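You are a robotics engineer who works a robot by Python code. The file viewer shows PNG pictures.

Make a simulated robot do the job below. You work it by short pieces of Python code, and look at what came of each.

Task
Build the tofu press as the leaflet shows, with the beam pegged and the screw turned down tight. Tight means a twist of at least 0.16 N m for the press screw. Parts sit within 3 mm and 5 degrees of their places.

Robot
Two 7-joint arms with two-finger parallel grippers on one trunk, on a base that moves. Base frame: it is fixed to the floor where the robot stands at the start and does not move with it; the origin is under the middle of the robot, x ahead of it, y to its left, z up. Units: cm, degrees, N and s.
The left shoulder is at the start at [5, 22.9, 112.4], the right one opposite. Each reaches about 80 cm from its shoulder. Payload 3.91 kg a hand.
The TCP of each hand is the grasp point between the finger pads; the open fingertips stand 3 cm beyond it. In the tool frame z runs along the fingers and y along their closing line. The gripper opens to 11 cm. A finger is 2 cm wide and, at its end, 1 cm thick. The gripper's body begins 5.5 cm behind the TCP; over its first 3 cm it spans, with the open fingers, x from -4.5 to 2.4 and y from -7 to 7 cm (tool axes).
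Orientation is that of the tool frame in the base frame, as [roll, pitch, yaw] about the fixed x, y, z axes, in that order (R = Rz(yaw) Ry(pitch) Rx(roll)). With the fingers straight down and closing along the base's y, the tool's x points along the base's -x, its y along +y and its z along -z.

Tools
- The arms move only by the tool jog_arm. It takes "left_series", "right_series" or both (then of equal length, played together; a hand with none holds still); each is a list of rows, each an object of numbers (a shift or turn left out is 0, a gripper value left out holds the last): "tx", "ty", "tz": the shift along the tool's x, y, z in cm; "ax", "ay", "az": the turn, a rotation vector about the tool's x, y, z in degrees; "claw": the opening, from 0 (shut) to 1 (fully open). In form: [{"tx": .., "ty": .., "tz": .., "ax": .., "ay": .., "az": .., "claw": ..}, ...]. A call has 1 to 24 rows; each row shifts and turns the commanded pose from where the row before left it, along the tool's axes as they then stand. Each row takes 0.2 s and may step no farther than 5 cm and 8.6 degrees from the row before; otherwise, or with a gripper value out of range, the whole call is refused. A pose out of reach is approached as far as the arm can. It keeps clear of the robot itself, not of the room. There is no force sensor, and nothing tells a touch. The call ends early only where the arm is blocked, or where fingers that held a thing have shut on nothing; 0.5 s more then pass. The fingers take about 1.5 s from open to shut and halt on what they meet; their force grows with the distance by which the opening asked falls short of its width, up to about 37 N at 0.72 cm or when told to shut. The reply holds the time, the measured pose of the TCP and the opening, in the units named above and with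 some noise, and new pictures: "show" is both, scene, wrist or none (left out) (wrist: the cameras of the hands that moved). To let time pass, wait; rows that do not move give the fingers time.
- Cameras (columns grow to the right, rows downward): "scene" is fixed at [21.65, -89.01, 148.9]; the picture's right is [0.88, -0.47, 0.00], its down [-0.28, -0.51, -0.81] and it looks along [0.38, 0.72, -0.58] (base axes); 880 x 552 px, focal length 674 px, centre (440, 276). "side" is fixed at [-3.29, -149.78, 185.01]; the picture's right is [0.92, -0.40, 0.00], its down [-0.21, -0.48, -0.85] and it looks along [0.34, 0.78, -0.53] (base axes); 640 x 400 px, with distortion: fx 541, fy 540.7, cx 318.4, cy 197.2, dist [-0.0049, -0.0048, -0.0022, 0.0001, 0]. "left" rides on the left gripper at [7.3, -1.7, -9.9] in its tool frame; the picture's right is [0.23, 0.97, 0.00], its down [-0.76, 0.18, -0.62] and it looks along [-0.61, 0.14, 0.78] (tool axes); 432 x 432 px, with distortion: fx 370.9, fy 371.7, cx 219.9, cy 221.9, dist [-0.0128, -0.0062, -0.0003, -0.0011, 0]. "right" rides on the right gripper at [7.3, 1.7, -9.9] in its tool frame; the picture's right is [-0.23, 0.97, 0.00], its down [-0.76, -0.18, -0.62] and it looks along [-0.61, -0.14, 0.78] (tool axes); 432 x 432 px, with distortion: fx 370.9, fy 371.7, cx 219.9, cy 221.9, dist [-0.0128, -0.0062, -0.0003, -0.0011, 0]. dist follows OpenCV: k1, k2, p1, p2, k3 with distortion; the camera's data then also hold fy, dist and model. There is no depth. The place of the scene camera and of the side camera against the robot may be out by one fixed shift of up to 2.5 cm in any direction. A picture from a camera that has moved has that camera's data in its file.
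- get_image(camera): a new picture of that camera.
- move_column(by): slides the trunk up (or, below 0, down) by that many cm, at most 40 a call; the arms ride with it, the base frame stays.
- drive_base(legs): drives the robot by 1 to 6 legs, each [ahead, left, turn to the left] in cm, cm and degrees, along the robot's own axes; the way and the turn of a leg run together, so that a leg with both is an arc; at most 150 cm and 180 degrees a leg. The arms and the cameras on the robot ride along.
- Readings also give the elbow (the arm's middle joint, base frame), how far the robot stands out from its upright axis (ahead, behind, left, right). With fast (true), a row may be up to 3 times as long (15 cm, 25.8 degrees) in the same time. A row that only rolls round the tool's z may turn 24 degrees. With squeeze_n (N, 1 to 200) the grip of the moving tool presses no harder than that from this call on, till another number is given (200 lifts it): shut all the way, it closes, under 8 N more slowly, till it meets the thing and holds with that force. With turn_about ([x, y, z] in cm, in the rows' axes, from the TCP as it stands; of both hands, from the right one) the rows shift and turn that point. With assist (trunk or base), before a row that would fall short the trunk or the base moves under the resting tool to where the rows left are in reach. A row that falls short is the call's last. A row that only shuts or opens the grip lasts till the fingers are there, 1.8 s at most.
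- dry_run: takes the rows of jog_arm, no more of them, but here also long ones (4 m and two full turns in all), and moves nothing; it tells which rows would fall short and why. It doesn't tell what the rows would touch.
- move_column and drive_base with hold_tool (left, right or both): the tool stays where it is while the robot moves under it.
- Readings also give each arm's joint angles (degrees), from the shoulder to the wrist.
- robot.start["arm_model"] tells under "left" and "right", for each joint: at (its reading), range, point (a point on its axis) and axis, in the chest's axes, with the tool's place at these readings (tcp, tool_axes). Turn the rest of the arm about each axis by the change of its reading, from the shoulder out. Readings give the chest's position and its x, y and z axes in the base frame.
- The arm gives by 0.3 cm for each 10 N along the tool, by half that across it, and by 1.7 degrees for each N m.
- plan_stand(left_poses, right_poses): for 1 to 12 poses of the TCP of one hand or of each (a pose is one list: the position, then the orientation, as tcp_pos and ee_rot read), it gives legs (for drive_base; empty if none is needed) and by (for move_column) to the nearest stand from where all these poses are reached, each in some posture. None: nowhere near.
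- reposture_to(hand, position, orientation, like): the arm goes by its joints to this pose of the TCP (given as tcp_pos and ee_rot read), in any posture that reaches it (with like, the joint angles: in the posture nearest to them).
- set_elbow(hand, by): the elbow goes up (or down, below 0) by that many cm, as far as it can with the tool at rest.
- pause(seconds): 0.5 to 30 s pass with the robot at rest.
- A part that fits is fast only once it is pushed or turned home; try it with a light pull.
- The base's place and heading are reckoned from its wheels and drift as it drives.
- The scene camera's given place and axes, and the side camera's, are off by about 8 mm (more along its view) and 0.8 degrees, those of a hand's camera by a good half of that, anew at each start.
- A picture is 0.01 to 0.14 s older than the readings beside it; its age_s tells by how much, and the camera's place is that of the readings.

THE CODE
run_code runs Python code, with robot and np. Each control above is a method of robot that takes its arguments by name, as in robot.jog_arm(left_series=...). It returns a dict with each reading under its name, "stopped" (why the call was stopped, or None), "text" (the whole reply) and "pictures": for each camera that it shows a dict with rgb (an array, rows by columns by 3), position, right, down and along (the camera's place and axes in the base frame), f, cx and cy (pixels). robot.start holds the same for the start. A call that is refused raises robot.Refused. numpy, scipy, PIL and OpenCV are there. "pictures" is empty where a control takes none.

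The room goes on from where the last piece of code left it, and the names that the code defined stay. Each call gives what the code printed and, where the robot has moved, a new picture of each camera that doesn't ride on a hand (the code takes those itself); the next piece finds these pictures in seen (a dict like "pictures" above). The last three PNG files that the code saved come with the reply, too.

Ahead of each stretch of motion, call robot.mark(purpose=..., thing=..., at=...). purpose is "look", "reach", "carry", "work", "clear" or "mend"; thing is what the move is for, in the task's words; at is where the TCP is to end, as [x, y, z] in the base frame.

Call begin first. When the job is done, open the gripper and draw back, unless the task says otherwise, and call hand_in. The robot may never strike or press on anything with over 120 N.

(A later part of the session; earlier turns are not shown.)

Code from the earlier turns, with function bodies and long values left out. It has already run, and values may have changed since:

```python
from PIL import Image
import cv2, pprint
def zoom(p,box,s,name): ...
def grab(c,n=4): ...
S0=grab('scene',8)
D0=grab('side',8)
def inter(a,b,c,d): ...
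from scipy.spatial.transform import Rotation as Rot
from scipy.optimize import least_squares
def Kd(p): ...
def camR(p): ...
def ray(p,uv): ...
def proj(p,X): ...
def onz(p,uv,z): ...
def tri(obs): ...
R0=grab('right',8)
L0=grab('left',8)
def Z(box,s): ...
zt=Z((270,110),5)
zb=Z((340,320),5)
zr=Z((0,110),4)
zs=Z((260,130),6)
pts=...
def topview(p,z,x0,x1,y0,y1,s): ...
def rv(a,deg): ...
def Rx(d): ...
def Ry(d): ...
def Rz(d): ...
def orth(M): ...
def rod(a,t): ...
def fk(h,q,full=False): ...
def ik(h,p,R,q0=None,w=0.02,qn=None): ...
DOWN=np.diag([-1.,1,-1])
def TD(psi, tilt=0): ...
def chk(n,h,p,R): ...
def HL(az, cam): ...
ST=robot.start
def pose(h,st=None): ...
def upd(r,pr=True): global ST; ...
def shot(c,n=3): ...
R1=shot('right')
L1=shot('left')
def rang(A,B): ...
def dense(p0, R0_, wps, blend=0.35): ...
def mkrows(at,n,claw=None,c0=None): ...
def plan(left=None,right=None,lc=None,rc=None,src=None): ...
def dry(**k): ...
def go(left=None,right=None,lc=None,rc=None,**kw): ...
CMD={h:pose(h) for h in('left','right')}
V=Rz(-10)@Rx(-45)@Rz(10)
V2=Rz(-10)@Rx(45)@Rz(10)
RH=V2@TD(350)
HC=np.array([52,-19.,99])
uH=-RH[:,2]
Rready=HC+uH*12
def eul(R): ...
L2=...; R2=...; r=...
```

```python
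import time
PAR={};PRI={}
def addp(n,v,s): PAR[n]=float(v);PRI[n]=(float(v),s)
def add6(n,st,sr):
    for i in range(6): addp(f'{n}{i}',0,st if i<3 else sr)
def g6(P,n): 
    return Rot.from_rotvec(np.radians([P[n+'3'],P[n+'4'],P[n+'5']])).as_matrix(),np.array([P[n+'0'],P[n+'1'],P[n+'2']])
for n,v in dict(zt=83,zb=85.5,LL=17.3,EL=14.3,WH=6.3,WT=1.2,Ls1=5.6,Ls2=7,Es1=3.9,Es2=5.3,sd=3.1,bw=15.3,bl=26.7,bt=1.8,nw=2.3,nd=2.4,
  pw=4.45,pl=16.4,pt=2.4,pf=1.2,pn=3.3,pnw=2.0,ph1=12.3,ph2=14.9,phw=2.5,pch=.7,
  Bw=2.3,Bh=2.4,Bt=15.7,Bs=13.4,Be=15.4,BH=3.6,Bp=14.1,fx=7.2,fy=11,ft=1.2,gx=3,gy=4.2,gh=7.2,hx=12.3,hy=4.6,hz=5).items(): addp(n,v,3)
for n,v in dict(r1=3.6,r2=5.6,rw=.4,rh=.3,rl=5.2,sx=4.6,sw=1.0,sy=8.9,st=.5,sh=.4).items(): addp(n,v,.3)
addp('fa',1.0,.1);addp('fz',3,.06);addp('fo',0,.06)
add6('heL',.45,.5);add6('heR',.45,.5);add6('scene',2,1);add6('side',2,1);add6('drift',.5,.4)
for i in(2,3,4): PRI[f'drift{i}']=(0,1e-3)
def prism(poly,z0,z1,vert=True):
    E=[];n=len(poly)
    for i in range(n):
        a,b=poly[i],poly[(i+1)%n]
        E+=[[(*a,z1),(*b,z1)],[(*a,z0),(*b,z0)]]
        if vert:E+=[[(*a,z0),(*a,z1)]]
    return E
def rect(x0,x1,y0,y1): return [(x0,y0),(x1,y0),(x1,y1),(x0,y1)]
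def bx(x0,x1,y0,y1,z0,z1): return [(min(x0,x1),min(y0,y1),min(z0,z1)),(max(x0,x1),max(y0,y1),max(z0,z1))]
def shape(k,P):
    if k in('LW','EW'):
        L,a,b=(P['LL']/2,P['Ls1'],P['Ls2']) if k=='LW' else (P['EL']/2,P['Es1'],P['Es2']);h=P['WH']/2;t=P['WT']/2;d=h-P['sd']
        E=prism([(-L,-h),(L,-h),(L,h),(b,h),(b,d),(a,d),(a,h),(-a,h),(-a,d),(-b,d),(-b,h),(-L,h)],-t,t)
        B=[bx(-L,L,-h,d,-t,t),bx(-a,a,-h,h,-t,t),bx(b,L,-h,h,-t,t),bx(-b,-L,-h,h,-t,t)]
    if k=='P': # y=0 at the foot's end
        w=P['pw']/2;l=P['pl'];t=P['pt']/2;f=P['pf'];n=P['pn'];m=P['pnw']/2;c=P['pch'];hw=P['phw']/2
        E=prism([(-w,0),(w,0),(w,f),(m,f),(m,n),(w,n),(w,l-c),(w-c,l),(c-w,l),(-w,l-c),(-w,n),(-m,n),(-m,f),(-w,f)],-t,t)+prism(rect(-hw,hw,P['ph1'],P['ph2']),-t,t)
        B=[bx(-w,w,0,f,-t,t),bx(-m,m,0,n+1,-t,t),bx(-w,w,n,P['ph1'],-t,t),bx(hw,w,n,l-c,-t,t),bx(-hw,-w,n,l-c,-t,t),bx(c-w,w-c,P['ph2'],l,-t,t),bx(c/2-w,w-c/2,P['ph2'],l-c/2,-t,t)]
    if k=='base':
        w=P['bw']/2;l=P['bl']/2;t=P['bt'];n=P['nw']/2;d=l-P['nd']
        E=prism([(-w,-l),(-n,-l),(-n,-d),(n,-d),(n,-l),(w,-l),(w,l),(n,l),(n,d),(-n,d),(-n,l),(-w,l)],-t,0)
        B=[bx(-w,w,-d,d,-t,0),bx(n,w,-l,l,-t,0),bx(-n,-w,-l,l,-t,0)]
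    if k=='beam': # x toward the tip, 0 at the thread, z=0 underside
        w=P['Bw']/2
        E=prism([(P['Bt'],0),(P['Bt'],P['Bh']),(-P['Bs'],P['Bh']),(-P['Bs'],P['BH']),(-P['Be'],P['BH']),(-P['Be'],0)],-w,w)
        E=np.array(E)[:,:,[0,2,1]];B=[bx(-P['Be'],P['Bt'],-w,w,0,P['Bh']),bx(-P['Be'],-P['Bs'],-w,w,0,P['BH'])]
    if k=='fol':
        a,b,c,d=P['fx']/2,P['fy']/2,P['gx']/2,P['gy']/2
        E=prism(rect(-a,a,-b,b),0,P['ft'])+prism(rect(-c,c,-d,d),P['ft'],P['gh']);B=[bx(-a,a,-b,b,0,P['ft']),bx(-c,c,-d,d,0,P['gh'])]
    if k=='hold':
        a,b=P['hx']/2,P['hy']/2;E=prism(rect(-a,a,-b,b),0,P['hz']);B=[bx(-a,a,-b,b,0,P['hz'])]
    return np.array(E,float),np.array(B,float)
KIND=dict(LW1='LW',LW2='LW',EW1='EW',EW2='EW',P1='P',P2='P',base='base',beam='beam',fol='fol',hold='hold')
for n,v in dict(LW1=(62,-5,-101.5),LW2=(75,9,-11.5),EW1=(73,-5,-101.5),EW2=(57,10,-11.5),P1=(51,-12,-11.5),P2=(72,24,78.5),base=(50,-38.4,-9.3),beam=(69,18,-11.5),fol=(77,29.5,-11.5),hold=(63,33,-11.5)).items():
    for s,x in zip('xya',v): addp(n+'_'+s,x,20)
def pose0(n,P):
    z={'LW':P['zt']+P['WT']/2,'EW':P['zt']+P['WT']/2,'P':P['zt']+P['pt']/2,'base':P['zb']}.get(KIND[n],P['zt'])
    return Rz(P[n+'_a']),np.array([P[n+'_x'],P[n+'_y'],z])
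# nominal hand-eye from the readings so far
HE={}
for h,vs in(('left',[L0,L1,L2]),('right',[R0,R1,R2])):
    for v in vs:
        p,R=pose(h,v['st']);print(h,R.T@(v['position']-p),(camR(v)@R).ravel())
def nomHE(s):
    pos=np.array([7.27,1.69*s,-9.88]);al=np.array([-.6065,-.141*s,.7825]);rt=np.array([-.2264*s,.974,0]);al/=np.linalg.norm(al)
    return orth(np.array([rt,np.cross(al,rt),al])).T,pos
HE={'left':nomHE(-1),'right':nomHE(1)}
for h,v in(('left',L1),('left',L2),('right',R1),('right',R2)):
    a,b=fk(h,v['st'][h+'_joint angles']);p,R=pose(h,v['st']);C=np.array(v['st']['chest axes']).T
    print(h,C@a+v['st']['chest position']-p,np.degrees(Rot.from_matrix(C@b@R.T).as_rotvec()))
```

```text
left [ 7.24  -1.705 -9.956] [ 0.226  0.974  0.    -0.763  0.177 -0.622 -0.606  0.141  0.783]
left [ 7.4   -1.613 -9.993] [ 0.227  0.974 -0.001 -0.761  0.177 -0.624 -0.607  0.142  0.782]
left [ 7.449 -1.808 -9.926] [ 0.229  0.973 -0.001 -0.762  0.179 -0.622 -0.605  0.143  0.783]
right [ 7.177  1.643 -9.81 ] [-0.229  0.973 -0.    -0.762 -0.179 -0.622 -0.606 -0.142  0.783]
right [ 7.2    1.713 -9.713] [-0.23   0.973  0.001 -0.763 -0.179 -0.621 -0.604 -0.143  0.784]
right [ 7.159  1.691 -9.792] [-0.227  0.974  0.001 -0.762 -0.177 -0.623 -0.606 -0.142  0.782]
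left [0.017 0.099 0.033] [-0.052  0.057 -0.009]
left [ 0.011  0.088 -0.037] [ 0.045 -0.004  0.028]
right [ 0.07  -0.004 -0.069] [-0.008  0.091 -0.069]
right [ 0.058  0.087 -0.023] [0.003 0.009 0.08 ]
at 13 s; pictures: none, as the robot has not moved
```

```python
HE={'left':(nomHE(-1)[0],np.array([7.35,-1.70,-9.95])),'right':(nomHE(1)[0],np.array([7.19,1.68,-9.79]))}
def rmean(Rs): return orth(np.sum(Rs,0))
for h,vs in(('left',[L0,L1,L2]),('right',[R0,R1,R2])):
    HE[h]=(rmean([pose(h,v['st'])[1].T@camR(v).T for v in vs]+[HE[h][0]]*3),HE[h][1])
def est(h,st=None,v=None):
    st=st or ST
    p,R=pose(h,st);a,b=fk(h,st[h+'_joint angles']);C=orth(np.array(st['chest axes']).T)
    ps=[p,C@a+st['chest position']];Rs=[R,C@b]
    if v is not None:
        Rc=camR(v).T@HE[h][0].T;Rs.append(Rc);ps.append(v['position']-Rc@HE[h][1])
    return np.mean(ps,0),rmean(Rs)
def prep(v):
    v['tool']={h:est(h,v['st'],v if v['cam']==h else None) for h in('left','right')}
    v['imf']=cv2.GaussianBlur(v['rgb'].astype(np.float32),(0,0),0.6);return v
def shot(c,n=3):
    p=grab(c,n);p['st']=ST;p['cam']=c;return prep(p)
S0['cam']='scene';D0['cam']='side';R0['cam']='right';L0['cam']='left';S0['st']=D0['st']=robot.start;R0['pre']=L0['pre']=True
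for v in(S0,D0,R0,L0,R1,L1,R2,L2): prep(v)
def campose(v,P):
    c=v['cam']
    if c in('scene','side'):
        dR,dt=g6(P,c);return camR(v).T@dR,v['position']+dt
    dR,dt=g6(P,'he'+c[0].upper());p,R=v['tool'][c]
    if v.get('id') and v['id']+'_0' in P:
        a,b=g6(P,v['id']+'_');R=a@R;p=p+b
    Rc,pc=R@HE[c][0]@dR,p+R@(HE[c][1]+dt)
    if v.get('pre'):
        a,b=g6(P,'drift');Rc,pc=a@Rc,a@pc+b
    return Rc,pc
def pj(v,Xc):
    x=Xc[...,0]/Xc[...,2];y=Xc[...,1]/Xc[...,2]
    if 'dist' in v:
        k1,k2,p1,p2,_=v['dist'];r2=np.minimum(x*x+y*y,2);s=1+k1*r2+k2*r2*r2
        x,y=x*s+2*p1*x*y+p2*(r2+2*x*x),y*s+p1*(r2+2*y*y)+2*p2*x*y
    return np.stack([v['f']*x+v['cx'],v.get('fy',v['f'])*y+v['cy']],-1)
def cproj(v,X,P=None):
    Rc,pc=campose(v,P or PAR);return pj(v,(np.array(X,float)-pc)@Rc)
def cal(v):
    Rc,pc=campose(v,PAR);q=dict(v);q.update(position=pc,right=Rc[:,0],down=Rc[:,1],along=Rc[:,2]);return q
CLK=[]
def ck(v,zf,o,items):
    for ex,u,w in items: CLK.append((v,o,compile(ex,'x','eval'),np.array(zf(u,w)),ex))
z3=Z((0,0),3)
def W(k,sx,sy): return f'({sx}*{k}L/2,{sy}*WH/2,WT/2)'
def Bc(sx,sy): return f'({sx}*bw/2,{sy}*bl/2,0)'
def No(sx,sy): return f'({sx}*nw/2,{sy}*bl/2,0)'
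def Ni(sx,sy): return f'({sx}*nw/2,{sy}*(bl/2-nd),0)'
ck(R1,z3,'base',[(Bc(-1,1),1267,58),(Bc(-1,-1),468,316),(Bc(1,-1),613,649),(Ni(-1,1),1199,282),(Ni(1,1),1199,339),(Ni(-1,-1),593,460),(Ni(1,-1),610,509),('(-bw/2,bl/2,-bt)',1248,44)])
ck(R2,z3,'base',[(Bc(1,1),247,606),(Ni(-1,1),12,374),(Ni(1,1),58,453)])
ck(S0,zb,'base',[(Bc(-1,1),95,188),(Bc(1,1),624,63),(Bc(1,-1),1046,806),(Bc(-1,-1),391,1003),(Ni(-1,-1),644,835),(Ni(1,-1),733,810),('(-bw/2,-bl/2,-bt)',391,1049),('(bw/2,-bl/2,-bt)',1040,848)])
ck(R0,zr,'base',[(Bc(-1,1),699,260),(Bc(1,1),751,627)])
ck(D0,zs,'base',[(Bc(-1,1),237,697),(Bc(1,1),521,657),(Bc(1,-1),678,984),(Bc(-1,-1),354,1033)])
ck(R2,z3,'LW1',[(W('L',1,-1),499,277),(W('L',-1,-1),820,124),(W('L',-1,1),836,268),(W('L',1,1),549,438),('(LL/2,-WH/2,-WT/2)',483,271)])
ck(R2,z3,'EW1',[(W('E',1,-1),648,508),(W('E',-1,-1),857,369),(W('E',1,1),677,628)])
ck(R2,z3,'LW2',[(W('L',-1,-1),888,191),(W('L',-1,1),964,147),(W('L',1,1),979,468)])
ck(R2,z3,'EW2',[(W('E',1,-1),855,166),(W('E',1,1),935,121)])
ck(R2,z3,'beam',[('(0,0,Bh)',1039,139),('(Bp,0,Bh)',1042,401),('(Bt,-Bw/2,Bh)',1032,433),('(Bt,Bw/2,Bh)',1053,419),('(Bt,-Bw/2,0)',997,429)])
ck(R2,z3,'fol',[('(-fx/2,-fy/2,ft)',1087,152),('(fx/2,-fy/2,ft)',1089,276),('(-fx/2,fy/2,ft)',1181,96),('(-gx/2,-gy/2,gh)',1219,171),('(gx/2,-gy/2,gh)',1220,226),('(-gx/2,gy/2,gh)',1253,149)])
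ck(R2,z3,'P1',[('(pw/2,0,pt/2)',483,156)])
ck(L2,z3,'LW1',[(W('L',-1,-1),571,190),(W('L',-1,1),832,254),(W('L',1,1),654,783),(W('L',1,-1),464,747),('(-Ls2,WH/2-sd,WT/2)',684,297),('(-Ls1,WH/2-sd,WT/2)',670,347),('(Ls1,WH/2-sd,WT/2)',578,693),('(Ls2,WH/2-sd,WT/2)',570,723)])
ck(L2,z3,'EW1',[(W('E',-1,-1),1046,283),(W('E',-1,1),1274,346),(W('E',1,1),1020,764),(W('E',1,-1),838,726),('(-Es2,WH/2-sd,WT/2)',1127,384),('(-Es1,WH/2-sd,WT/2)',1102,429),('(Es1,WH/2-sd,WT/2)',970,672),('(Es2,WH/2-sd,WT/2)',953,703)])
ck(L2,z3,'P1',[('(-phw/2,ph2,pt/2)',215,248),('(phw/2,ph2,pt/2)',330,275),('(phw/2,ph1,pt/2)',324,378),('(-phw/2,ph1,pt/2)',215,352),('(-pw/2,0,pt/2)',181,721),('(pw/2,0,pt/2)',332,748),('(-pw/2,pn,pt/2)',177,649),('(pw/2,pn,pt/2)',338,678),('(-pnw/2,pn,pt/2)',222,657),('(pnw/2,pn,pt/2)',296,671),('(-pnw/2,pf,pt/2)',220,702),('(pnw/2,pf,pt/2)',294,712),('(pch-pw/2,pl,pt/2)',197,162),('(pw/2-pch,pl,pt/2)',360,199)])
ck(L2,z3,'EW2',[(W('E',1,-1),698,121)]);ck(L2,z3,'LW2',[(W('L',-1,-1),813,33)])
ck(L1,z3,'EW2',[(W('E',-1,1),402,33),(W('E',1,1),383,525),('(-Es2,WH/2-sd,WT/2)',277,90),('(Es1,WH/2-sd,WT/2)',285,423)])
ck(L1,z3,'LW2',[(W('L',-1,-1),264,547),(W('L',-1,1),449,574),(W('L',1,1),423,907),(W('L',1,-1),277,891)])
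ck(L1,z3,'EW1',[(W('E',-1,1),184,812),(W('E',-1,-1),171,690)])
ck(L1,z3,'beam',[('(0,0,Bh)',578,645),('(Bp,0,Bh)',533,912),('(Bt,-Bw/2,Bh)',502,934),('(Bt,Bw/2,Bh)',558,938),('(-Be,-Bw/2,BH)',609,190),('(-Be,Bw/2,BH)',703,203),('(-Bs,Bw/2,BH)',692,274),('(-Bs,-Bw/2,BH)',597,262),('(-Be,-Bw/2,0)',618,146)])
ck(L1,z3,'P2',[('(-phw/2,ph2,pt/2)',838,309),('(phw/2,ph2,pt/2)',926,321),('(phw/2,ph1,pt/2)',903,404),('(-phw/2,ph1,pt/2)',819,392),('(-pw/2,0,pt/2)',713,703),('(pw/2,0,pt/2)',834,716),('(pw/2,pn,pt/2)',855,654)])
ck(L1,z3,'fol',[('(-fx/2,-fy/2,ft)',760,724),('(-fx/2,fy/2,ft)',1039,752),('(fx/2,-fy/2,ft)',722,841),('(fx/2,fy/2,ft)',972,873),('(-gx/2,-gy/2,gh)',859,884),('(-gx/2,gy/2,gh)',967,894),('(gx/2,gy/2,gh)',944,950),('(gx/2,-gy/2,gh)',838,940)])
ck(L1,z3,'hold',[('(-hx/2,-hy/2,hz)',1119,314),('(hx/2,-hy/2,hz)',957,682),('(-hx/2,-hy/2,0)',1071,255)])
ck(S0,zt,'hold',[('(-hx/2,hy/2,hz)',155,192),('(hx/2,hy/2,hz)',455,160),('(hx/2,-hy/2,hz)',472,203),('(-hx/2,-hy/2,hz)',170,243)])
for o,k,sg in(('LW1','L',[(-1,-1),(-1,1),(1,1),(1,-1)]),('EW1','E',[(-1,-1),(-1,1),(1,1),(1,-1)]),('LW2','L',[(-1,1),(1,1),(1,-1),(-1,-1)]),('EW2','E',[(-1,1),(1,1),(1,-1),(-1,-1)])):
    ck(S0,zt,o,[(W(k,*s),*q) for s,q in zip(sg,pts[o][0])])
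ck(S0,zt,'beam',[('(0,0,Bh)',601,381),('(Bp,0,Bh)',949,331)])
ck(R0,zr,'LW1',[(W('L',1,-1),1120,487),(W('L',1,1),1108,614),(W('L',-1,1),1578,606)])
ck(D0,zs,'LW1',[(W('L',1,-1),376,554),(W('L',1,1),480,543)]);ck(D0,zs,'beam',[('(0,0,Bh)',351,254),('(Bp,0,Bh)',566,236)])
FING=[(R1,[(1,-1,235,552),(-1,-1,295,660),(1,1,1085,371),(-1,1,1084,505)]),(R2,[(1,-1,443,507),(-1,-1,490,625),(1,1,839,420)]),(L1,[(1,-1,210,342),(-1,-1,212,495),(1,1,1131,538),(-1,1,1063,655)])]
for n,v in dict(R1=R1,R2=R2,L1=L1,L2=L2,R0=R0).items(): v['id']='v'+n;add6('v'+n+'_',.04,.05)
def res_clk(P):
    cp={};out=[];op={n:pose0(n,P) for n in KIND}
    for v,o,ex,uv,_ in CLK:
        if id(v) not in cp: cp[id(v)]=campose(v,P)
        Rc,pc=cp[id(v)];R,t=op[o]
        out.append(pj(v,(R@eval(ex,{},P)+t-pc)@Rc)-uv)
    return np.array(out).ravel()/0.6
def res_fing(P):
    out=[]
    for v,it in FING:
        c=v['cam'];dR,dt=g6(P,'he'+c[0].upper());w=v['st'][c+'_width']
        for sx,sy,a,b in it:
            out.append(pj(v,(np.array([sx*P['fa'],sy*(w/2+P['fo']),P['fz']])-HE[c][1]-dt)@(HE[c][0]@dR))-z3(a,b))
    return np.array(out).ravel()/1.0
def solve(fs,names,loss='soft_l1',nfev=30):
    x0=np.array([PAR[n] for n in names]);m=np.array([PRI[n][0] for n in names]);s=np.array([PRI[n][1] for n in names])
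    def f(x):
        P=dict(PAR);P.update(zip(names,x));r=np.concatenate([g(P) for g in fs]);return np.r_[r,(x-m)/s]
    r=least_squares(f,x0,loss=loss,f_scale=2.0,max_nfev=nfev,x_scale='jac');PAR.update(zip(names,map(float,r.x)))
    return dict(zip(names,np.sqrt(np.diag(np.linalg.inv(r.jac.T@r.jac)))))
t0=time.time();sd=solve([res_clk,res_fing],list(PAR));print(time.time()-t0)
print(', '.join(f'{k}={PAR[k]:.2f}±{sd[k]:.2f}' for k in PAR))
rr=res_clk(PAR).reshape(-1,2)*.6;print('rms',rr.std(),res_fing(PAR).round(1))
for c,r in zip(CLK,rr):
    if np.abs(r).max()>1.3: print(c[0].get('id',c[0]['cam']),c[1],c[4],r)
```

```text
5.275179386138916
zt=82.60±0.12, zb=85.01±0.13, LL=17.01±0.04, EL=13.99±0.04, WH=6.02±0.02, WT=0.95±0.08, Ls1=5.51±0.04, Ls2=6.75±0.04, Es1=4.01±0.03, Es2=5.22±0.03, sd=3.02±0.02, bw=14.99±0.06, bl=26.02±0.08, bt=1.49±0.08, nw=2.11±0.04, nd=2.18±0.03, pw=4.37±0.04, pl=15.97±0.05, pt=1.97±0.10, pf=1.11±0.07, pn=2.76±0.05, pnw=2.05±0.05, ph1=11.80±0.05, ph2=14.24±0.05, phw=2.47±0.03, pch=0.52±0.04, Bw=2.28±0.04, Bh=2.23±0.09, Bt=15.49±0.09, Bs=13.19±0.11, Be=14.91±0.08, BH=3.98±0.22, Bp=13.92±0.09, fx=6.70±0.09, fy=10.59±0.09, ft=1.19±0.11, gx=2.93±0.08, gy=3.80±0.07, gh=6.92±0.10, hx=12.06±0.08, hy=4.52±0.28, hz=4.44±0.11, r1=3.60±0.30, r2=5.60±0.30, rw=0.40±0.30, rh=0.30±0.30, rl=5.20±0.30, sx=4.60±0.30, sw=1.00±0.30, sy=8.90±0.30, st=0.50±0.30, sh=0.40±0.30, fa=0.97±0.01, fz=2.96±0.06, fo=0.09±0.03, heL0=-0.54±0.05, heL1=-0.07±0.04, heL2=0.99±0.07, heL3=0.28±0.14, heL4=-0.22±0.12, heL5=-0.09±0.10, heR0=0.33±0.05, heR1=0.19±0.04, heR2=0.05±0.07, heR3=0.11±0.10, heR4=-0.13±0.11, heR5=0.26±0.09, scene0=-0.18±0.22, scene1=1.90±0.21, scene2=-2.53±0.33, scene3=-0.33±0.14, scene4=0.91±0.13, scene5=0.62±0.13, side0=-0.95±0.97, side1=0.53±0.74, side2=-0.81±1.31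, side3=0.48±0.30, side4=0.16±0.31, side5=-0.02±0.45, drift0=-0.00±0.12, drift1=0.11±0.22, drift2=-0.00±0.00, drift3=0.00±0.00, drift4=0.00±0.00, drift5=-0.07±0.20, LW1_x=61.81±0.05, LW1_y=-5.85±0.04, LW1_a=-102.47±0.13, LW2_x=74.53±0.06, LW2_y=7.37±0.06, LW2_a=-12.30±0.20, EW1_x=72.97±0.06, EW1_y=-6.14±0.05, EW1_a=-102.62±0.17, EW2_x=57.22±0.04, EW2_y=8.93±0.04, EW2_a=-12.32±0.21, P1_x=51.17±0.05, P1_y=-12.24±0.06, P1_a=-12.55±0.16, P2_x=72.04±0.08, P2_y=22.96±0.07, P2_a=79.70±0.23, base_x=49.44±0.07, base_y=-38.53±0.06, base_a=-10.30±0.11, beam_x=68.78±0.08, beam_y=16.37±0.05, beam_a=-12.11±0.14, fol_x=77.37±0.11, fol_y=27.08±0.08, fol_a=-11.61±0.41, hold_x=63.60±0.09, hold_y=31.92±0.17, hold_a=-12.36±0.37, vR1_0=-0.00±0.04, vR1_1=0.00±0.04, vR1_2=-0.01±0.04, vR1_3=0.00±0.05, vR1_4=0.00±0.05, vR1_5=0.00±0.05, vR2_0=0.01±0.03, vR2_1=-0.01±0.04, vR2_2=-0.00±0.04, vR2_3=-0.00±0.05, vR2_4=0.00±0.05, vR2_5=-0.01±0.05, vL1_0=0.01±0.04, vL1_1=-0.00±0.04, vL1_2=0.01±0.04, vL1_3=-0.00±0.05, vL1_4=-0.00±0.05, vL1_5=0.01±0.05, vL2_0=-0.02±0.04, vL2_1=0.01±0.04, vL2_2=0.00±0.04, vL2_3=0.01±0.05, vL2_4=0.01±0.05, vL2_5=0.01±0.05, vR0_0=-0.00±0.04, vR0_1=0.00±0.04, vR0_2=-0.00±0.04, vR0_3=0.00±0.05, vR0_4=0.00±0.05, vR0_5=-0.00±0.05
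rms 0.434993547378106 [-0.3 -0.1  0.2  0.6 -0.2 -0.6  0.3  0.2 -0.1 -0.1  0.2 -0.6  0.1  0.5  0.3 -0.   0.5 -1.2 -0.2  0.2 -0.3  0.9]
vL1 EW1 (-1*EL/2,-1*WH/2,WT/2) [-0.158  1.665]
vL1 fol (-fx/2,-fy/2,ft) [ 0.339 -2.628]
vL1 fol (fx/2,fy/2,ft) [ 1.652 -0.338]
vL1 fol (gx/2,gy/2,gh) [-1.522 -0.096]
at 13 s; pictures: none, as the robot has not moved
```

```python
def hitbox(o,X,B,eps=0.015):
    d=X-o;hit=np.zeros(len(X),bool)
    with np.errstate(divide='ignore',invalid='ignore'):
        for lo,hi in B:
            t1=(lo+eps-o)/d;t2=(hi-eps-o)/d
            tn=np.minimum(t1,t2).max(1);tf=np.maximum(t1,t2).min(1)
            hit|=(tn<tf)&(tn<1)&(tf>0)
    return hit
def gripboxes(w,m=0.15,own=True):
    B=[bx(-4.5-m,2.9+m,-7.5,7.5,-16 if not own else -9,-5.3)]
    for s in(1,-1):
        B+=[bx(-1-m,1+m,s*(w/2-m*.5),s*(w/2+1.05+m),-6,3+m),bx(-1-m,1+m,s*w/2,s*(w/2+1.5+m),-6,0.7),bx(-1.4,1.4,s*w/2,s*(w/2+1.9),-6,-4)]
    if not own: B+=[bx(2,10.5,-4,4,-14,-8),bx(-5,5,-5,5,-26,-10)]
    return np.array(B)
def visible(v,X,objs,P,m=0.15):
    Rc,pc=campose(v,P);ok=((X-pc)@Rc[:,2])>2
    for n,(k,pf) in objs.items():
        R,t=pf(P);ok&=~hitbox((pc-t)@R,(X-t)@R,shape(k,P)[1])
    for h in('left','right'):
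        t,R=v['tool'][h]
        ok&=~hitbox((pc-t)@R,(X-t)@R,gripboxes(v['st'][h+'_width'],m,h==v['cam']))
    uv=cproj(v,X,P);Hh,Ww=v['rgb'].shape[:2]
    ok&=(uv[:,0]>5)&(uv[:,0]<Ww-5)&(uv[:,1]>5)&(uv[:,1]<Hh-5)
    if v['cam']=='right': ok&=uv[:,1]<340-uv[:,0]*0.152
    if v['cam']=='left': ok&=uv[:,1]<285+uv[:,0]*0.138
    for poly in v.get('mask',[]):
        ok&=np.array([cv2.pointPolygonTest(np.float32(poly),(float(a),float(b)),False)<0 for a,b in uv])
    return ok
def samples(v,n,objs,P,step=3,trim=0.2):
    k,pf=objs[n];E=shape(k,P)[0];R,t=pf(P);Ew=E@R.T+t;U=cproj(v,Ew,P);I=[];S=[]
    for i in range(len(E)):
        l=np.linalg.norm(E[i,1]-E[i,0]);lp=min(np.linalg.norm(U[i,1]-U[i,0]),900)
        e=max(trim/max(l,1e-3),2.5/max(lp,1e-3))
        if e>0.48: continue
        m=max(1,int(lp*(1-2*e)/step));s=e+(np.arange(m)+.5)/m*(1-2*e);I+=[i]*m;S+=list(s)
    I=np.array(I,int);S=np.array(S);X=Ew[I,0]*(1-S[:,None])+Ew[I,1]*S[:,None]
    ok=visible(v,X,objs,P) if len(X) else np.zeros(0,bool)
    I,S,X=I[ok],S[ok],X[ok];uv=cproj(v,X,P);d=cproj(v,X+(Ew[I,1]-Ew[I,0])*1e-3,P)-uv;d/=np.linalg.norm(d,axis=1)[:,None]+1e-12
    return I,S,uv,d
def measure(v,objs,which=None,rad=2.5,thr=3.,P=None):
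    P=P or PAR;M=[];SA={n:samples(v,n,objs,P) for n in objs}
    allu=np.concatenate([s[2] for s in SA.values()]);alld=np.concatenate([s[3] for s in SA.values()])
    for n in (which or objs):
        I,S,uv,d=SA[n]
        if len(I)==0: continue
        nr=np.c_[-d[:,1],d[:,0]]
        # room to the next parallel model edge
        df=allu[None]-uv[:,None];dn=np.einsum('ijk,ik->ij',df,nr);dt=np.einsum('ijk,ik->ij',df,d)
        near=(np.abs(dt)<2.5)&(np.abs(dn)>0.35)&(np.abs(d@alld.T)>.8)
        room=np.where(near,np.abs(dn),99).min(1)
        o=np.arange(-rad-1,rad+1.01,0.25);pr=0
        for a in(-1,0,1):
            q=(uv[:,None]+o[None,:,None]*nr[:,None]+a*d[:,None]-0.5).astype(np.float32)
            pr=pr+cv2.remap(v['imf'],q[...,0],q[...,1],cv2.INTER_CUBIC)/3
        g=np.linalg.norm(pr[:,4:]-pr[:,:-4],axis=2);oo=o[2:-2]
        lm=np.zeros_like(g,bool);lm[:,1:-1]=(g[:,1:-1]>=g[:,2:])&(g[:,1:-1]>g[:,:-2])
        gg=np.where(lm&(np.abs(oo)[None]<=np.minimum(rad,room*.5)[:,None]),g,0);j=gg.argmax(1);ii=np.arange(len(j));gm=gg[ii,j];j=np.clip(j,1,len(oo)-2)
        off=oo[j]+0.25*np.clip(0.5*(g[ii,j-1]-g[ii,j+1])/(g[ii,j-1]-2*g[ii,j]+g[ii,j+1]-1e-9),-1,1)
        ok=(gm>thr)&(room>3.0)
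        if ok.sum()==0: continue
        cnt=np.bincount(I[ok],minlength=I.max()+1)[I];w=np.minimum(1,gm/12)*np.minimum(1,np.sqrt(6/np.maximum(cnt,1)))/0.35
        M.append(dict(v=v,n=n,k=objs[n][0],pf=objs[n][1],I=I[ok],S=S[ok],uv=(uv+off[:,None]*nr)[ok],nr=nr[ok],w=w[ok]))
    return M
def res_edge(M,weighted=True):
    def f(P):
        cp={};sh={};out=[];pp={}
        for m in M:
            v=m['v']
            if id(v) not in cp: cp[id(v)]=campose(v,P)
            if m['k'] not in sh: sh[m['k']]=shape(m['k'],P)[0]
            if id(m['pf']) not in pp: pp[id(m['pf'])]=m['pf'](P)
            Rc,pc=cp[id(v)];R,t=pp[id(m['pf'])];E=sh[m['k']];S=m['S'][:,None]
            X=(E[m['I'],0]*(1-S)+E[m['I'],1]*S)@R.T+t
            out.append(((pj(v,(X-pc)@Rc)-m['uv'])*m['nr']).sum(1)*(m['w'] if weighted else 1))
        return np.concatenate(out)
    return f
def overlay(v,objs,name,box=None,s=3,M=None,pts=None):
    box=box or (0,0,432,360)
    im=np.array(Image.fromarray(v['rgb']).crop(box).resize((int((box[2]-box[0])*s),int((box[3]-box[1])*s)),Image.BICUBIC))
    f=lambda q:(int(round(((q[0]-box[0])*s-.5)*16)),int(round(((q[1]-box[1])*s-.5)*16)))
    for n in objs:
        for q in samples(v,n,objs,PAR,2,0.02)[2]: cv2.circle(im,f(q),14,(0,255,255),-1,cv2.LINE_AA,4)
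    for m in M or []:
        if m['v'] is v:
            for q in m['uv']: cv2.circle(im,f(q),12,(255,0,0),-1,cv2.LINE_AA,4)
    if pts is not None:
        for q in cproj(v,np.array(pts)): cv2.circle(im,f(q),20,(255,255,0),-1,cv2.LINE_AA,4)
    Image.fromarray(im).save(name)
OB={n:(KIND[n],(lambda P,n=n:pose0(n,P))) for n in KIND}
S0['mask']=[[(0,0),(200,0),(300,240),(290,320),(0,330)]]
for it in range(2):
    MC=sum([measure(v,OB,rad=2) for v in(S0,R0,R1,R2,L1,L2)],[])
    t0=time.time();sd=solve([lambda P:res_clk(P)*.5,res_fing,res_edge(MC)],list(PAR),nfev=12);print(time.time()-t0,res_edge(MC,False)(PAR).std(),len(res_edge(MC)(PAR)))
def show(sd): print(', '.join(f'{k}={PAR[k]:.2f}±{sd[k]:.2f}' for k in sd if k[0]!='v'))
show(sd)
overlay(L1,OB,'z1.png',M=MC);overlay(L2,OB,'z2.png',M=MC);overlay(R1,OB,'z3.png',(140,0,432,230),5,M=MC)
```

```text
5.6432013511657715 0.3930211202574293 3991
3.4400649070739746 0.3595553921607258 4143
zt=82.43±0.06, zb=85.20±0.06, LL=17.01±0.02, EL=14.01±0.02, WH=6.01±0.01, WT=1.15±0.01, Ls1=5.45±0.01, Ls2=6.75±0.01, Es1=3.96±0.01, Es2=5.24±0.01, sd=3.02±0.01, bw=14.97±0.02, bl=25.93±0.03, bt=1.56±0.02, nw=2.09±0.01, nd=2.19±0.01, pw=4.40±0.01, pl=16.09±0.02, pt=2.15±0.01, pf=1.17±0.01, pn=2.77±0.02, pnw=2.01±0.02, ph1=11.80±0.02, ph2=14.25±0.02, phw=2.47±0.01, pch=0.48±0.01, Bw=2.40±0.01, Bh=2.38±0.02, Bt=15.49±0.11, Bs=13.16±0.10, Be=14.92±0.10, BH=4.04±0.05, Bp=13.90±0.16, fx=6.81±0.03, fy=10.68±0.03, ft=1.33±0.02, gx=2.82±0.03, gy=3.89±0.03, gh=7.09±0.03, hx=12.03±0.02, hy=5.04±0.02, hz=4.58±0.02, r1=3.60±0.30, r2=5.60±0.30, rw=0.40±0.30, rh=0.30±0.30, rl=5.20±0.30, sx=4.60±0.30, sw=1.00±0.30, sy=8.90±0.30, st=0.50±0.30, sh=0.40±0.30, fa=0.97±0.01, fz=2.96±0.05, fo=0.09±0.02, heL0=-0.56±0.04, heL1=-0.03±0.03, heL2=0.99±0.06, heL3=0.36±0.06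, heL4=-0.33±0.06, heL5=-0.03±0.06, heR0=0.31±0.04, heR1=0.19±0.03, heR2=0.03±0.06, heR3=0.19±0.05, heR4=-0.18±0.06, heR5=0.31±0.06, scene0=-0.16±0.10, scene1=2.14±0.10, scene2=-2.48±0.12, scene3=-0.40±0.04, scene4=0.94±0.05, scene5=0.67±0.04, side0=-0.61±1.25, side1=0.68±1.01, side2=-0.10±1.60, side3=0.27±0.38, side4=0.06±0.40, side5=0.16±0.61, drift0=0.04±0.07, drift1=0.18±0.10, drift2=0.00±0.00, drift3=-0.00±0.00, drift4=-0.00±0.00, drift5=-0.03±0.08, LW1_x=61.79±0.03, LW1_y=-5.82±0.03, LW1_a=-102.62±0.07, LW2_x=74.42±0.04, LW2_y=7.35±0.04, LW2_a=-12.59±0.11, EW1_x=72.91±0.04, EW1_y=-6.14±0.03, EW1_a=-102.82±0.08, EW2_x=57.20±0.03, EW2_y=8.95±0.03, EW2_a=-12.58±0.09, P1_x=51.16±0.03, P1_y=-12.26±0.03, P1_a=-12.52±0.07, P2_x=71.99±0.05, P2_y=22.85±0.05, P2_a=79.15±0.10, base_x=49.34±0.04, base_y=-38.53±0.04, base_a=-10.34±0.06, beam_x=68.73±0.11, beam_y=16.35±0.05, beam_a=-12.25±0.07, fol_x=77.38±0.05, fol_y=27.07±0.05, fol_a=-12.47±0.20, hold_x=63.64±0.05, hold_y=32.18±0.05, hold_a=-12.45±0.11
at 13 s; pictures: z1.png, z2.png, z3.png
```

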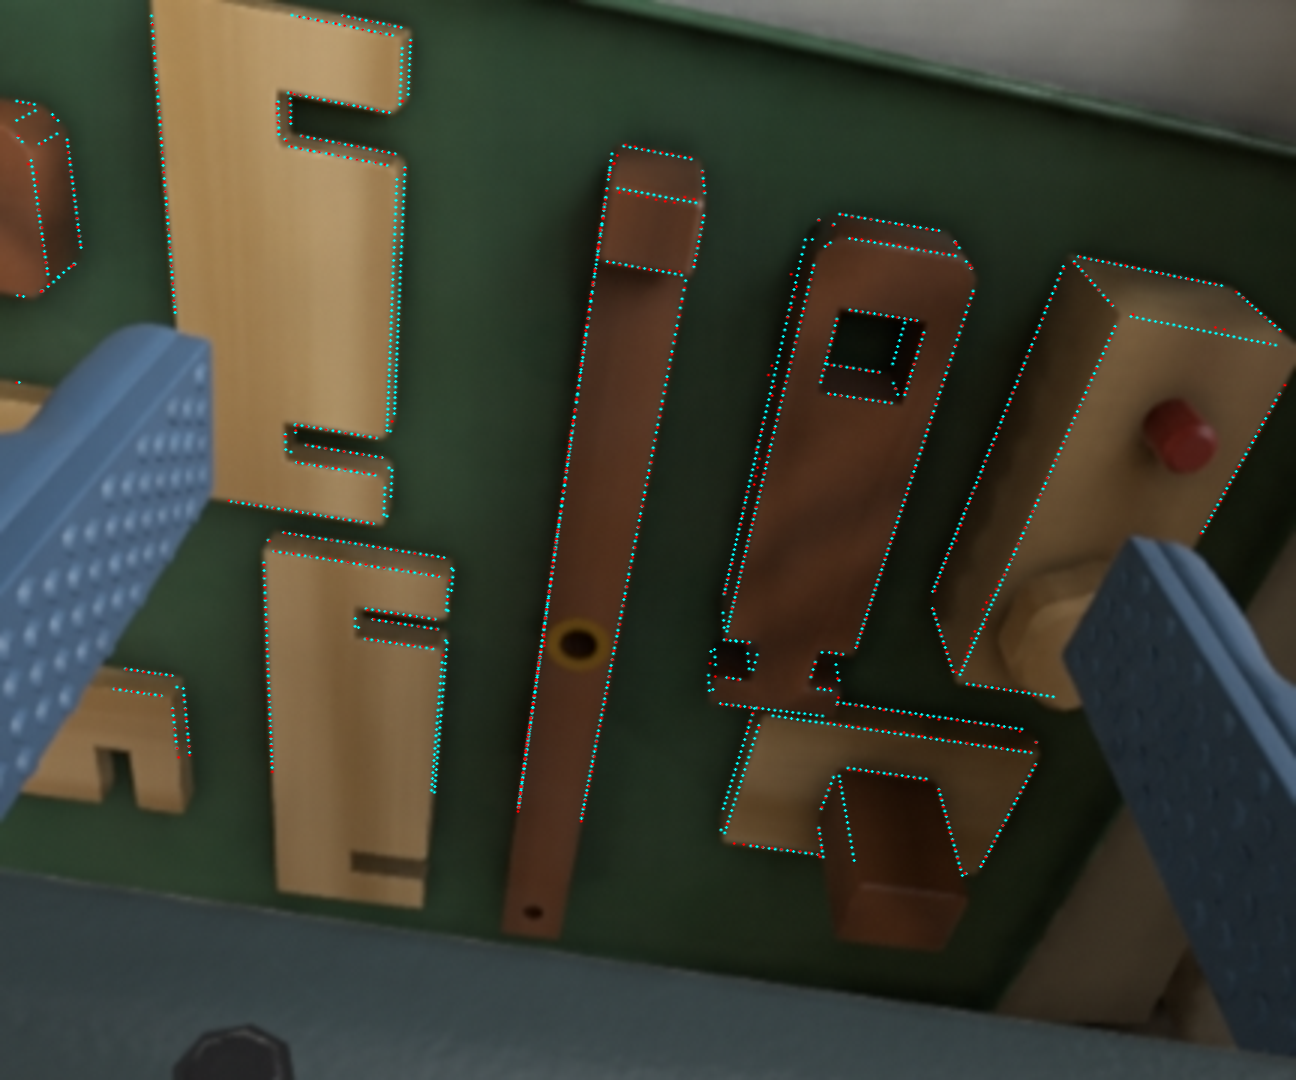

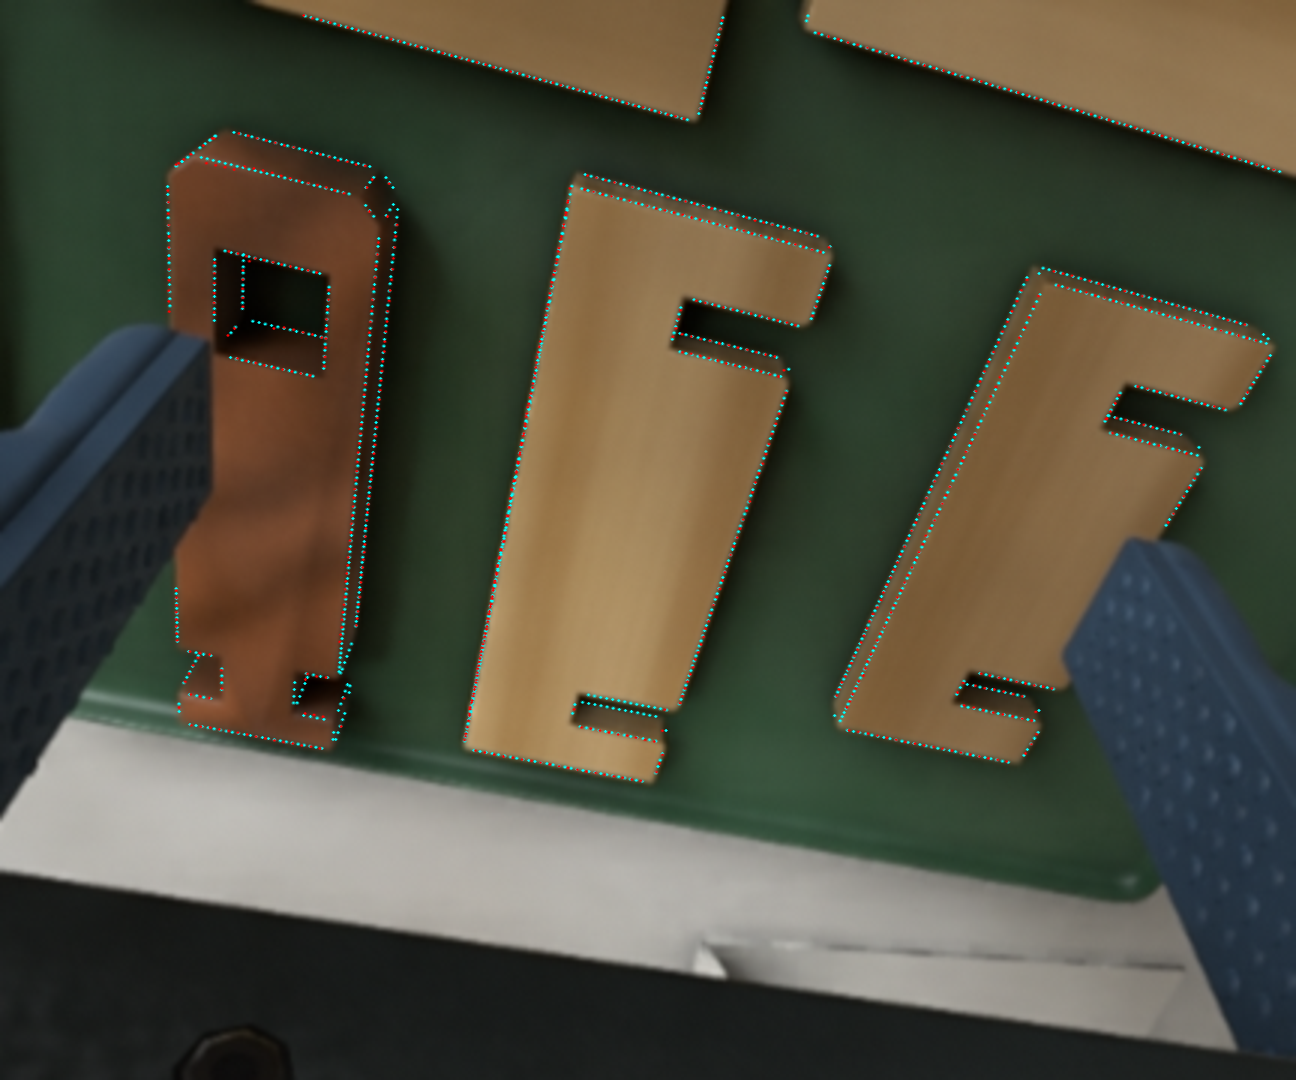

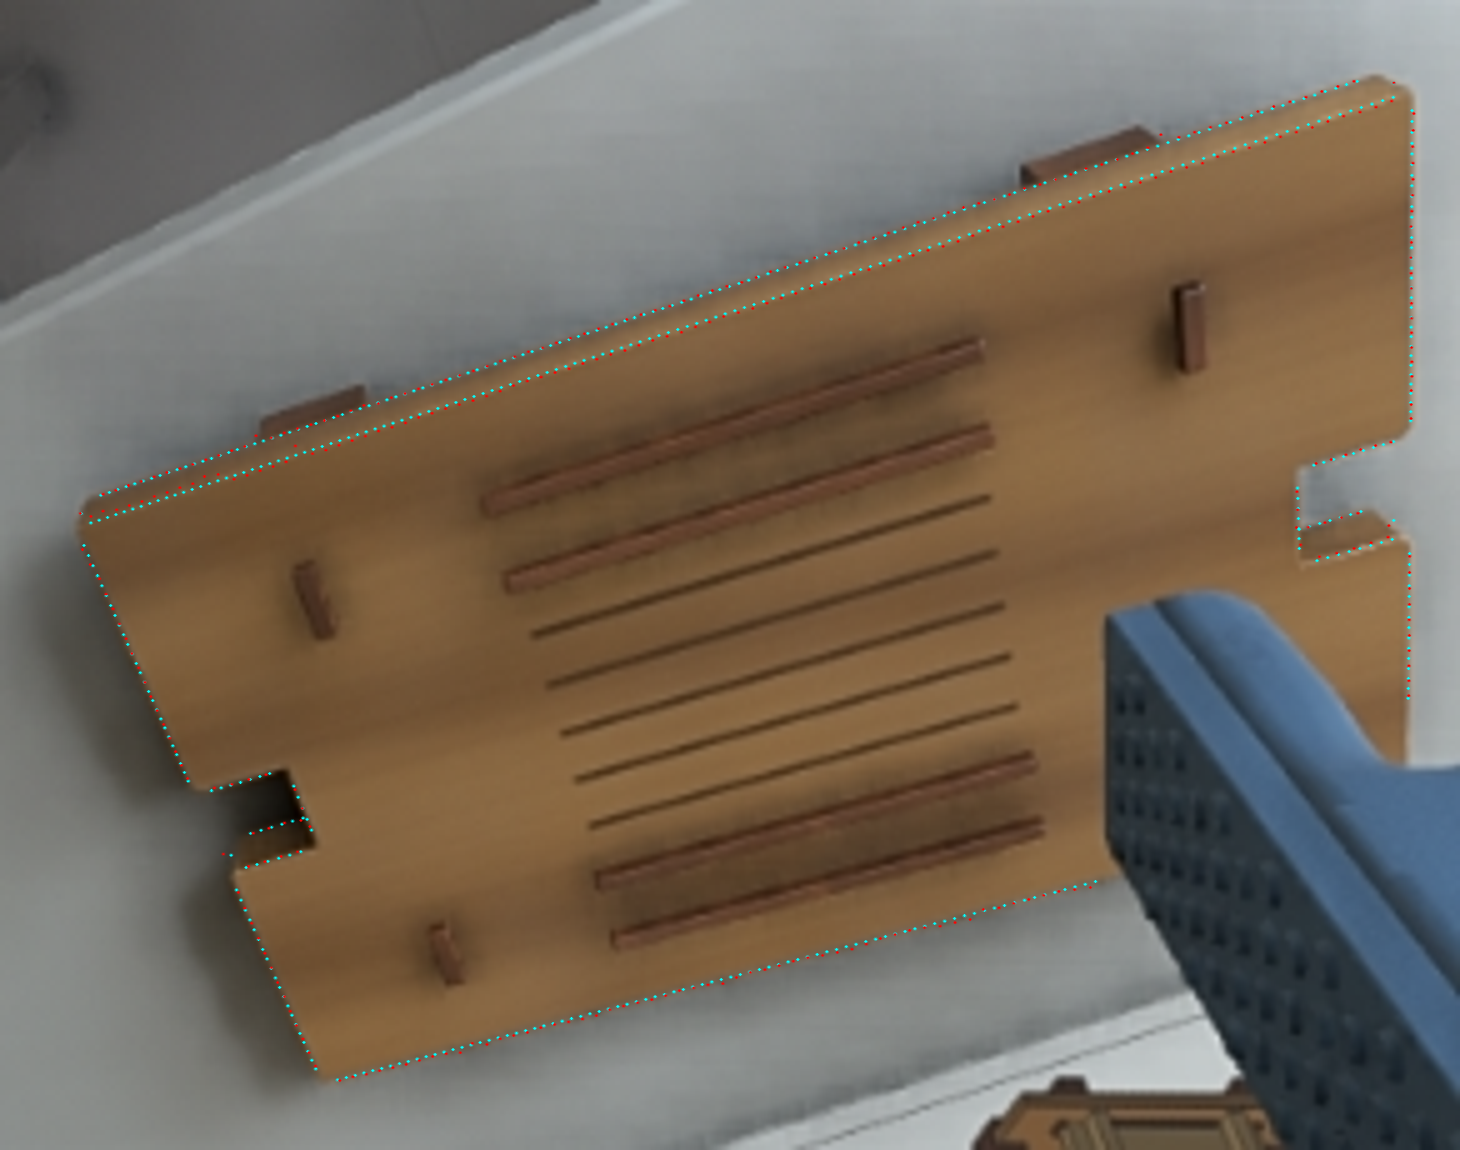

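```python
def gripboxes(w,m=0.15,own=True):
    B=[] if own else [bx(-4.5-m,2.9+m,-7.5,7.5,-16,-5.3),bx(2,10.5,-4,4,-14,-8),bx(-5,5,-5,5,-26,-10)]
    for s in(1,-1):
        B+=[bx(-1-m,1+m,s*(w/2-m*.5),s*(w/2+1.05+m),-6,3+m),bx(-1-m,1+m,s*w/2,s*(w/2+1.5+m),-6,0.7),bx(-1.4,1.4,s*w/2,s*(w/2+1.9),-6,-4)]
    return np.array(B)
LOG=[]
def go(left=None,right=None,lc=None,rc=None,sync=True,**kw):
    old=dict(CMD);e0={h:est(h) for h in CMD}
    if sync:
        for h,w in(('left',left),('right',right)):
            if w: CMD[h]=e0[h]
    o=plan(left,right,lc,rc);n=len(next(iter(o.values())))
    for i in range(0,n,24):
        r=robot.jog_arm(**{k:v[i:i+24] for k,v in o.items()},**kw)
        if r['stopped']: break
    upd(r,False);print('rows',n,'t',r['t'],'stopped',r['stopped'],'chest',r['chest position'])
    for h,w in(('left',left),('right',right)):
        if w:
            CMD[h]=est(h) if r['stopped'] else (np.array(w[-1][0],float),w[-1][1])
            p,R=est(h);print(' ',h,p,'err',p-w[-1][0],np.degrees(Rot.from_matrix(R@w[-1][1].T).as_rotvec()).round(2),'w',r[h+'_width'],'q',r[h+'_joint angles'],'el',r[h+'_elbow'])
            LOG.append((h,old[h],e0[h],w[-1][:2],(p,R),sync))
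    if r['stopped']: print(r['text'])
    return r
def grip(h,w,n=1,**kw):
    a=est(h);r=robot.jog_arm(**{h+'_series':[{'claw':float(np.clip(w/11,0,1))}]*n},**kw);upd(r,False);b=est(h)
    print('grip',h,'t',r['t'],r['stopped'],'w',r[h+'_width'],'moved',b[0]-a[0],np.degrees(Rot.from_matrix(b[1]@a[1].T).as_rotvec()).round(2));return r
def mark(p,t,at): robot.mark(purpose=p,thing=t,at=[round(float(x),1) for x in at])
UP=np.array([0,0,1.])
Rw,tw=pose0('LW1',PAR)
Rg=TD(PAR['LW1_a']);pg=tw+Rg[:,0]*3.0;pg[2]=PAR['zt']+3.17
print(pg,Rg[:,0])
mark('reach','long wall',pg)
go(left=[(pg+UP*4,Rg),(pg,Rg,.35)],lc=8.2)
L3=shot('left');overlay(L3,OB,'z1.png')
```

```text
[62.449 -2.897 85.596] [0.219 0.976 0.   ]
rows 6 t 15.1 stopped None chest [10.99, -17.71, 112.45]
  left [62.31  -2.853 85.546] err [-0.139  0.044 -0.049] [ 0.19  0.26 -0.18] w 8.18 q [64.3, 54.4, -70.5, 101.0, -104.6, 91.3, 136.0] el [45.22, 21.71, 104.34]
at 15 s; pictures: scene, side, z1.png
```

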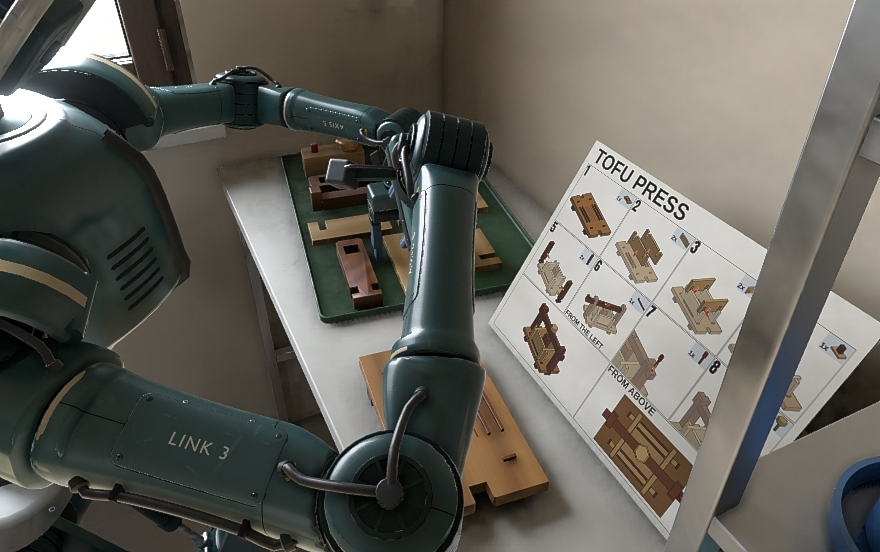

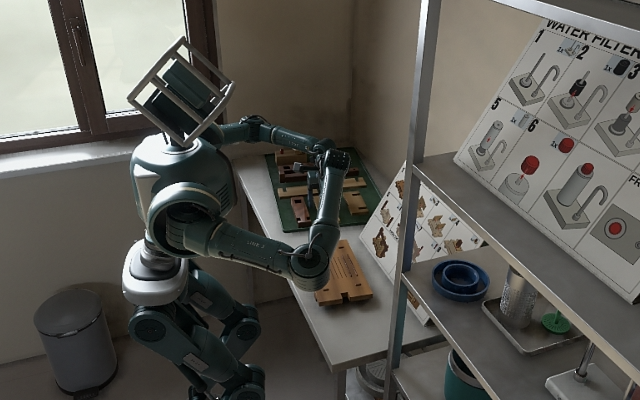

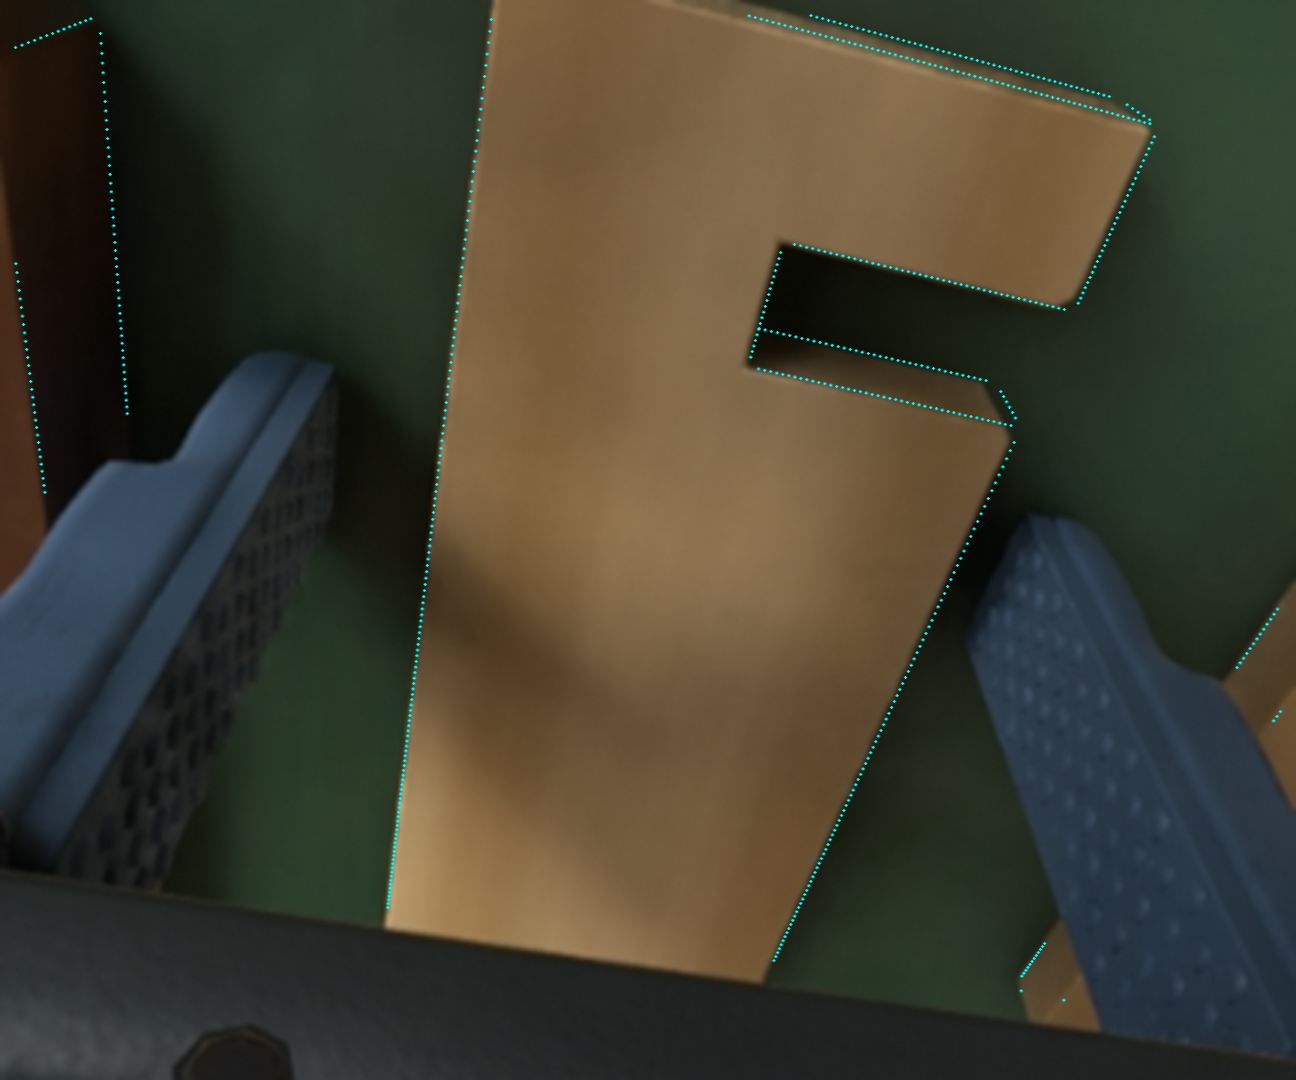

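```python
L3['id']='vL3';add6('vL3_',.04,.05)
grip('left',0)
p,R=est('left')
LA=V@TD(170);pL=HC-LA@np.array([-3,0,2.55])
mark('carry','long wall',pL)
go(left=[(p+UP*6,R,.7),(pL,LA)])
L4=shot('left');R4=shot('right');S4=shot('scene')
def inhand(name,h,R0_,t0,st=.3,sr=2):
    add6(name+'_',st,sr)
    def rel(P):
        a,b=g6(P,name+'_');return a@R0_,np.array(t0)+b
    return rel
def toolpose(v,h,P):
    p,R=v['tool'][h]
    if v['cam']==h and v.get('id') and v['id']+'_0' in P:
        a,b=g6(P,v['id']+'_');R=a@R;p=p+b
    return p,R
def held(v,h,rel):
    def pf(P):
        p,R=toolpose(v,h,P);a,b=rel(P);return R@a,p+R@b
    return pf
relL=inhand('hL1','left',DOWN,[-3,0,2.55])
for v,n in((L4,'z1.png'),(R4,'z2.png')): overlay(v,{'w':('LW',held(v,'left',relL))},n)
```

```text
grip left t 16.3 None w 5.9 moved [-0.06   0.119  0.006] [0.08 0.01 0.04]
rows 14 t 17.5 stopped stopped in row 5 (left hand): the held thing left the tool; the commanded pose is now the measured one chest [10.99, -17.71, 112.45]
  left [61.106 -5.045 93.148] err [ 5.839 12.7   -7.655] [35.12 23.19 69.93] w 1.69 q [69.2, 56.8, -64.7, 108.7, -98.4, 93.5, 128.3] el [44.99, 22.42, 106.67]
t: 17.5
left_tcp_pos: [61.05, -5.07, 93.16]
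left_ee_rot: [174.1, 4.4, 64.6]
left_width: 1.69
left_joint angles: [69.2, 56.8, -64.7, 108.7, -98.4, 93.5, 128.3]
left_elbow: [44.99, 22.42, 106.67]
right_tcp_pos: [50.64, -27.61, 107.28]
right_ee_rot: [134.9, 0.0, 169.6]
right_width: 5.04
right_joint angles: [80.8, 33.3, -63.3, 107.6, -74.6, 70.8, -111.6]
right_elbow: [31.63, -63.14, 108.97]
left joints allow a turn about the tool's z of: [300.0, -40.0]
trunk travel left (down, up): [-34.4, 15.9]
robot x, y, heading: [10.66, -17.61, -14.8]
stands out: [50.7, 29.5, 54.9, 45.2]
chest position: [10.99, -17.71, 112.45]
chest axes: [[0.9661, -0.2582, 0.0], [0.2582, 0.9661, 0.0001], [0.0, -0.0001, 1.0]]
stopped in row 5 (left hand): the held thing left the tool; the commanded pose is now the measured one
at 18 s; pictures: scene, side, z1.png, z2.png
```

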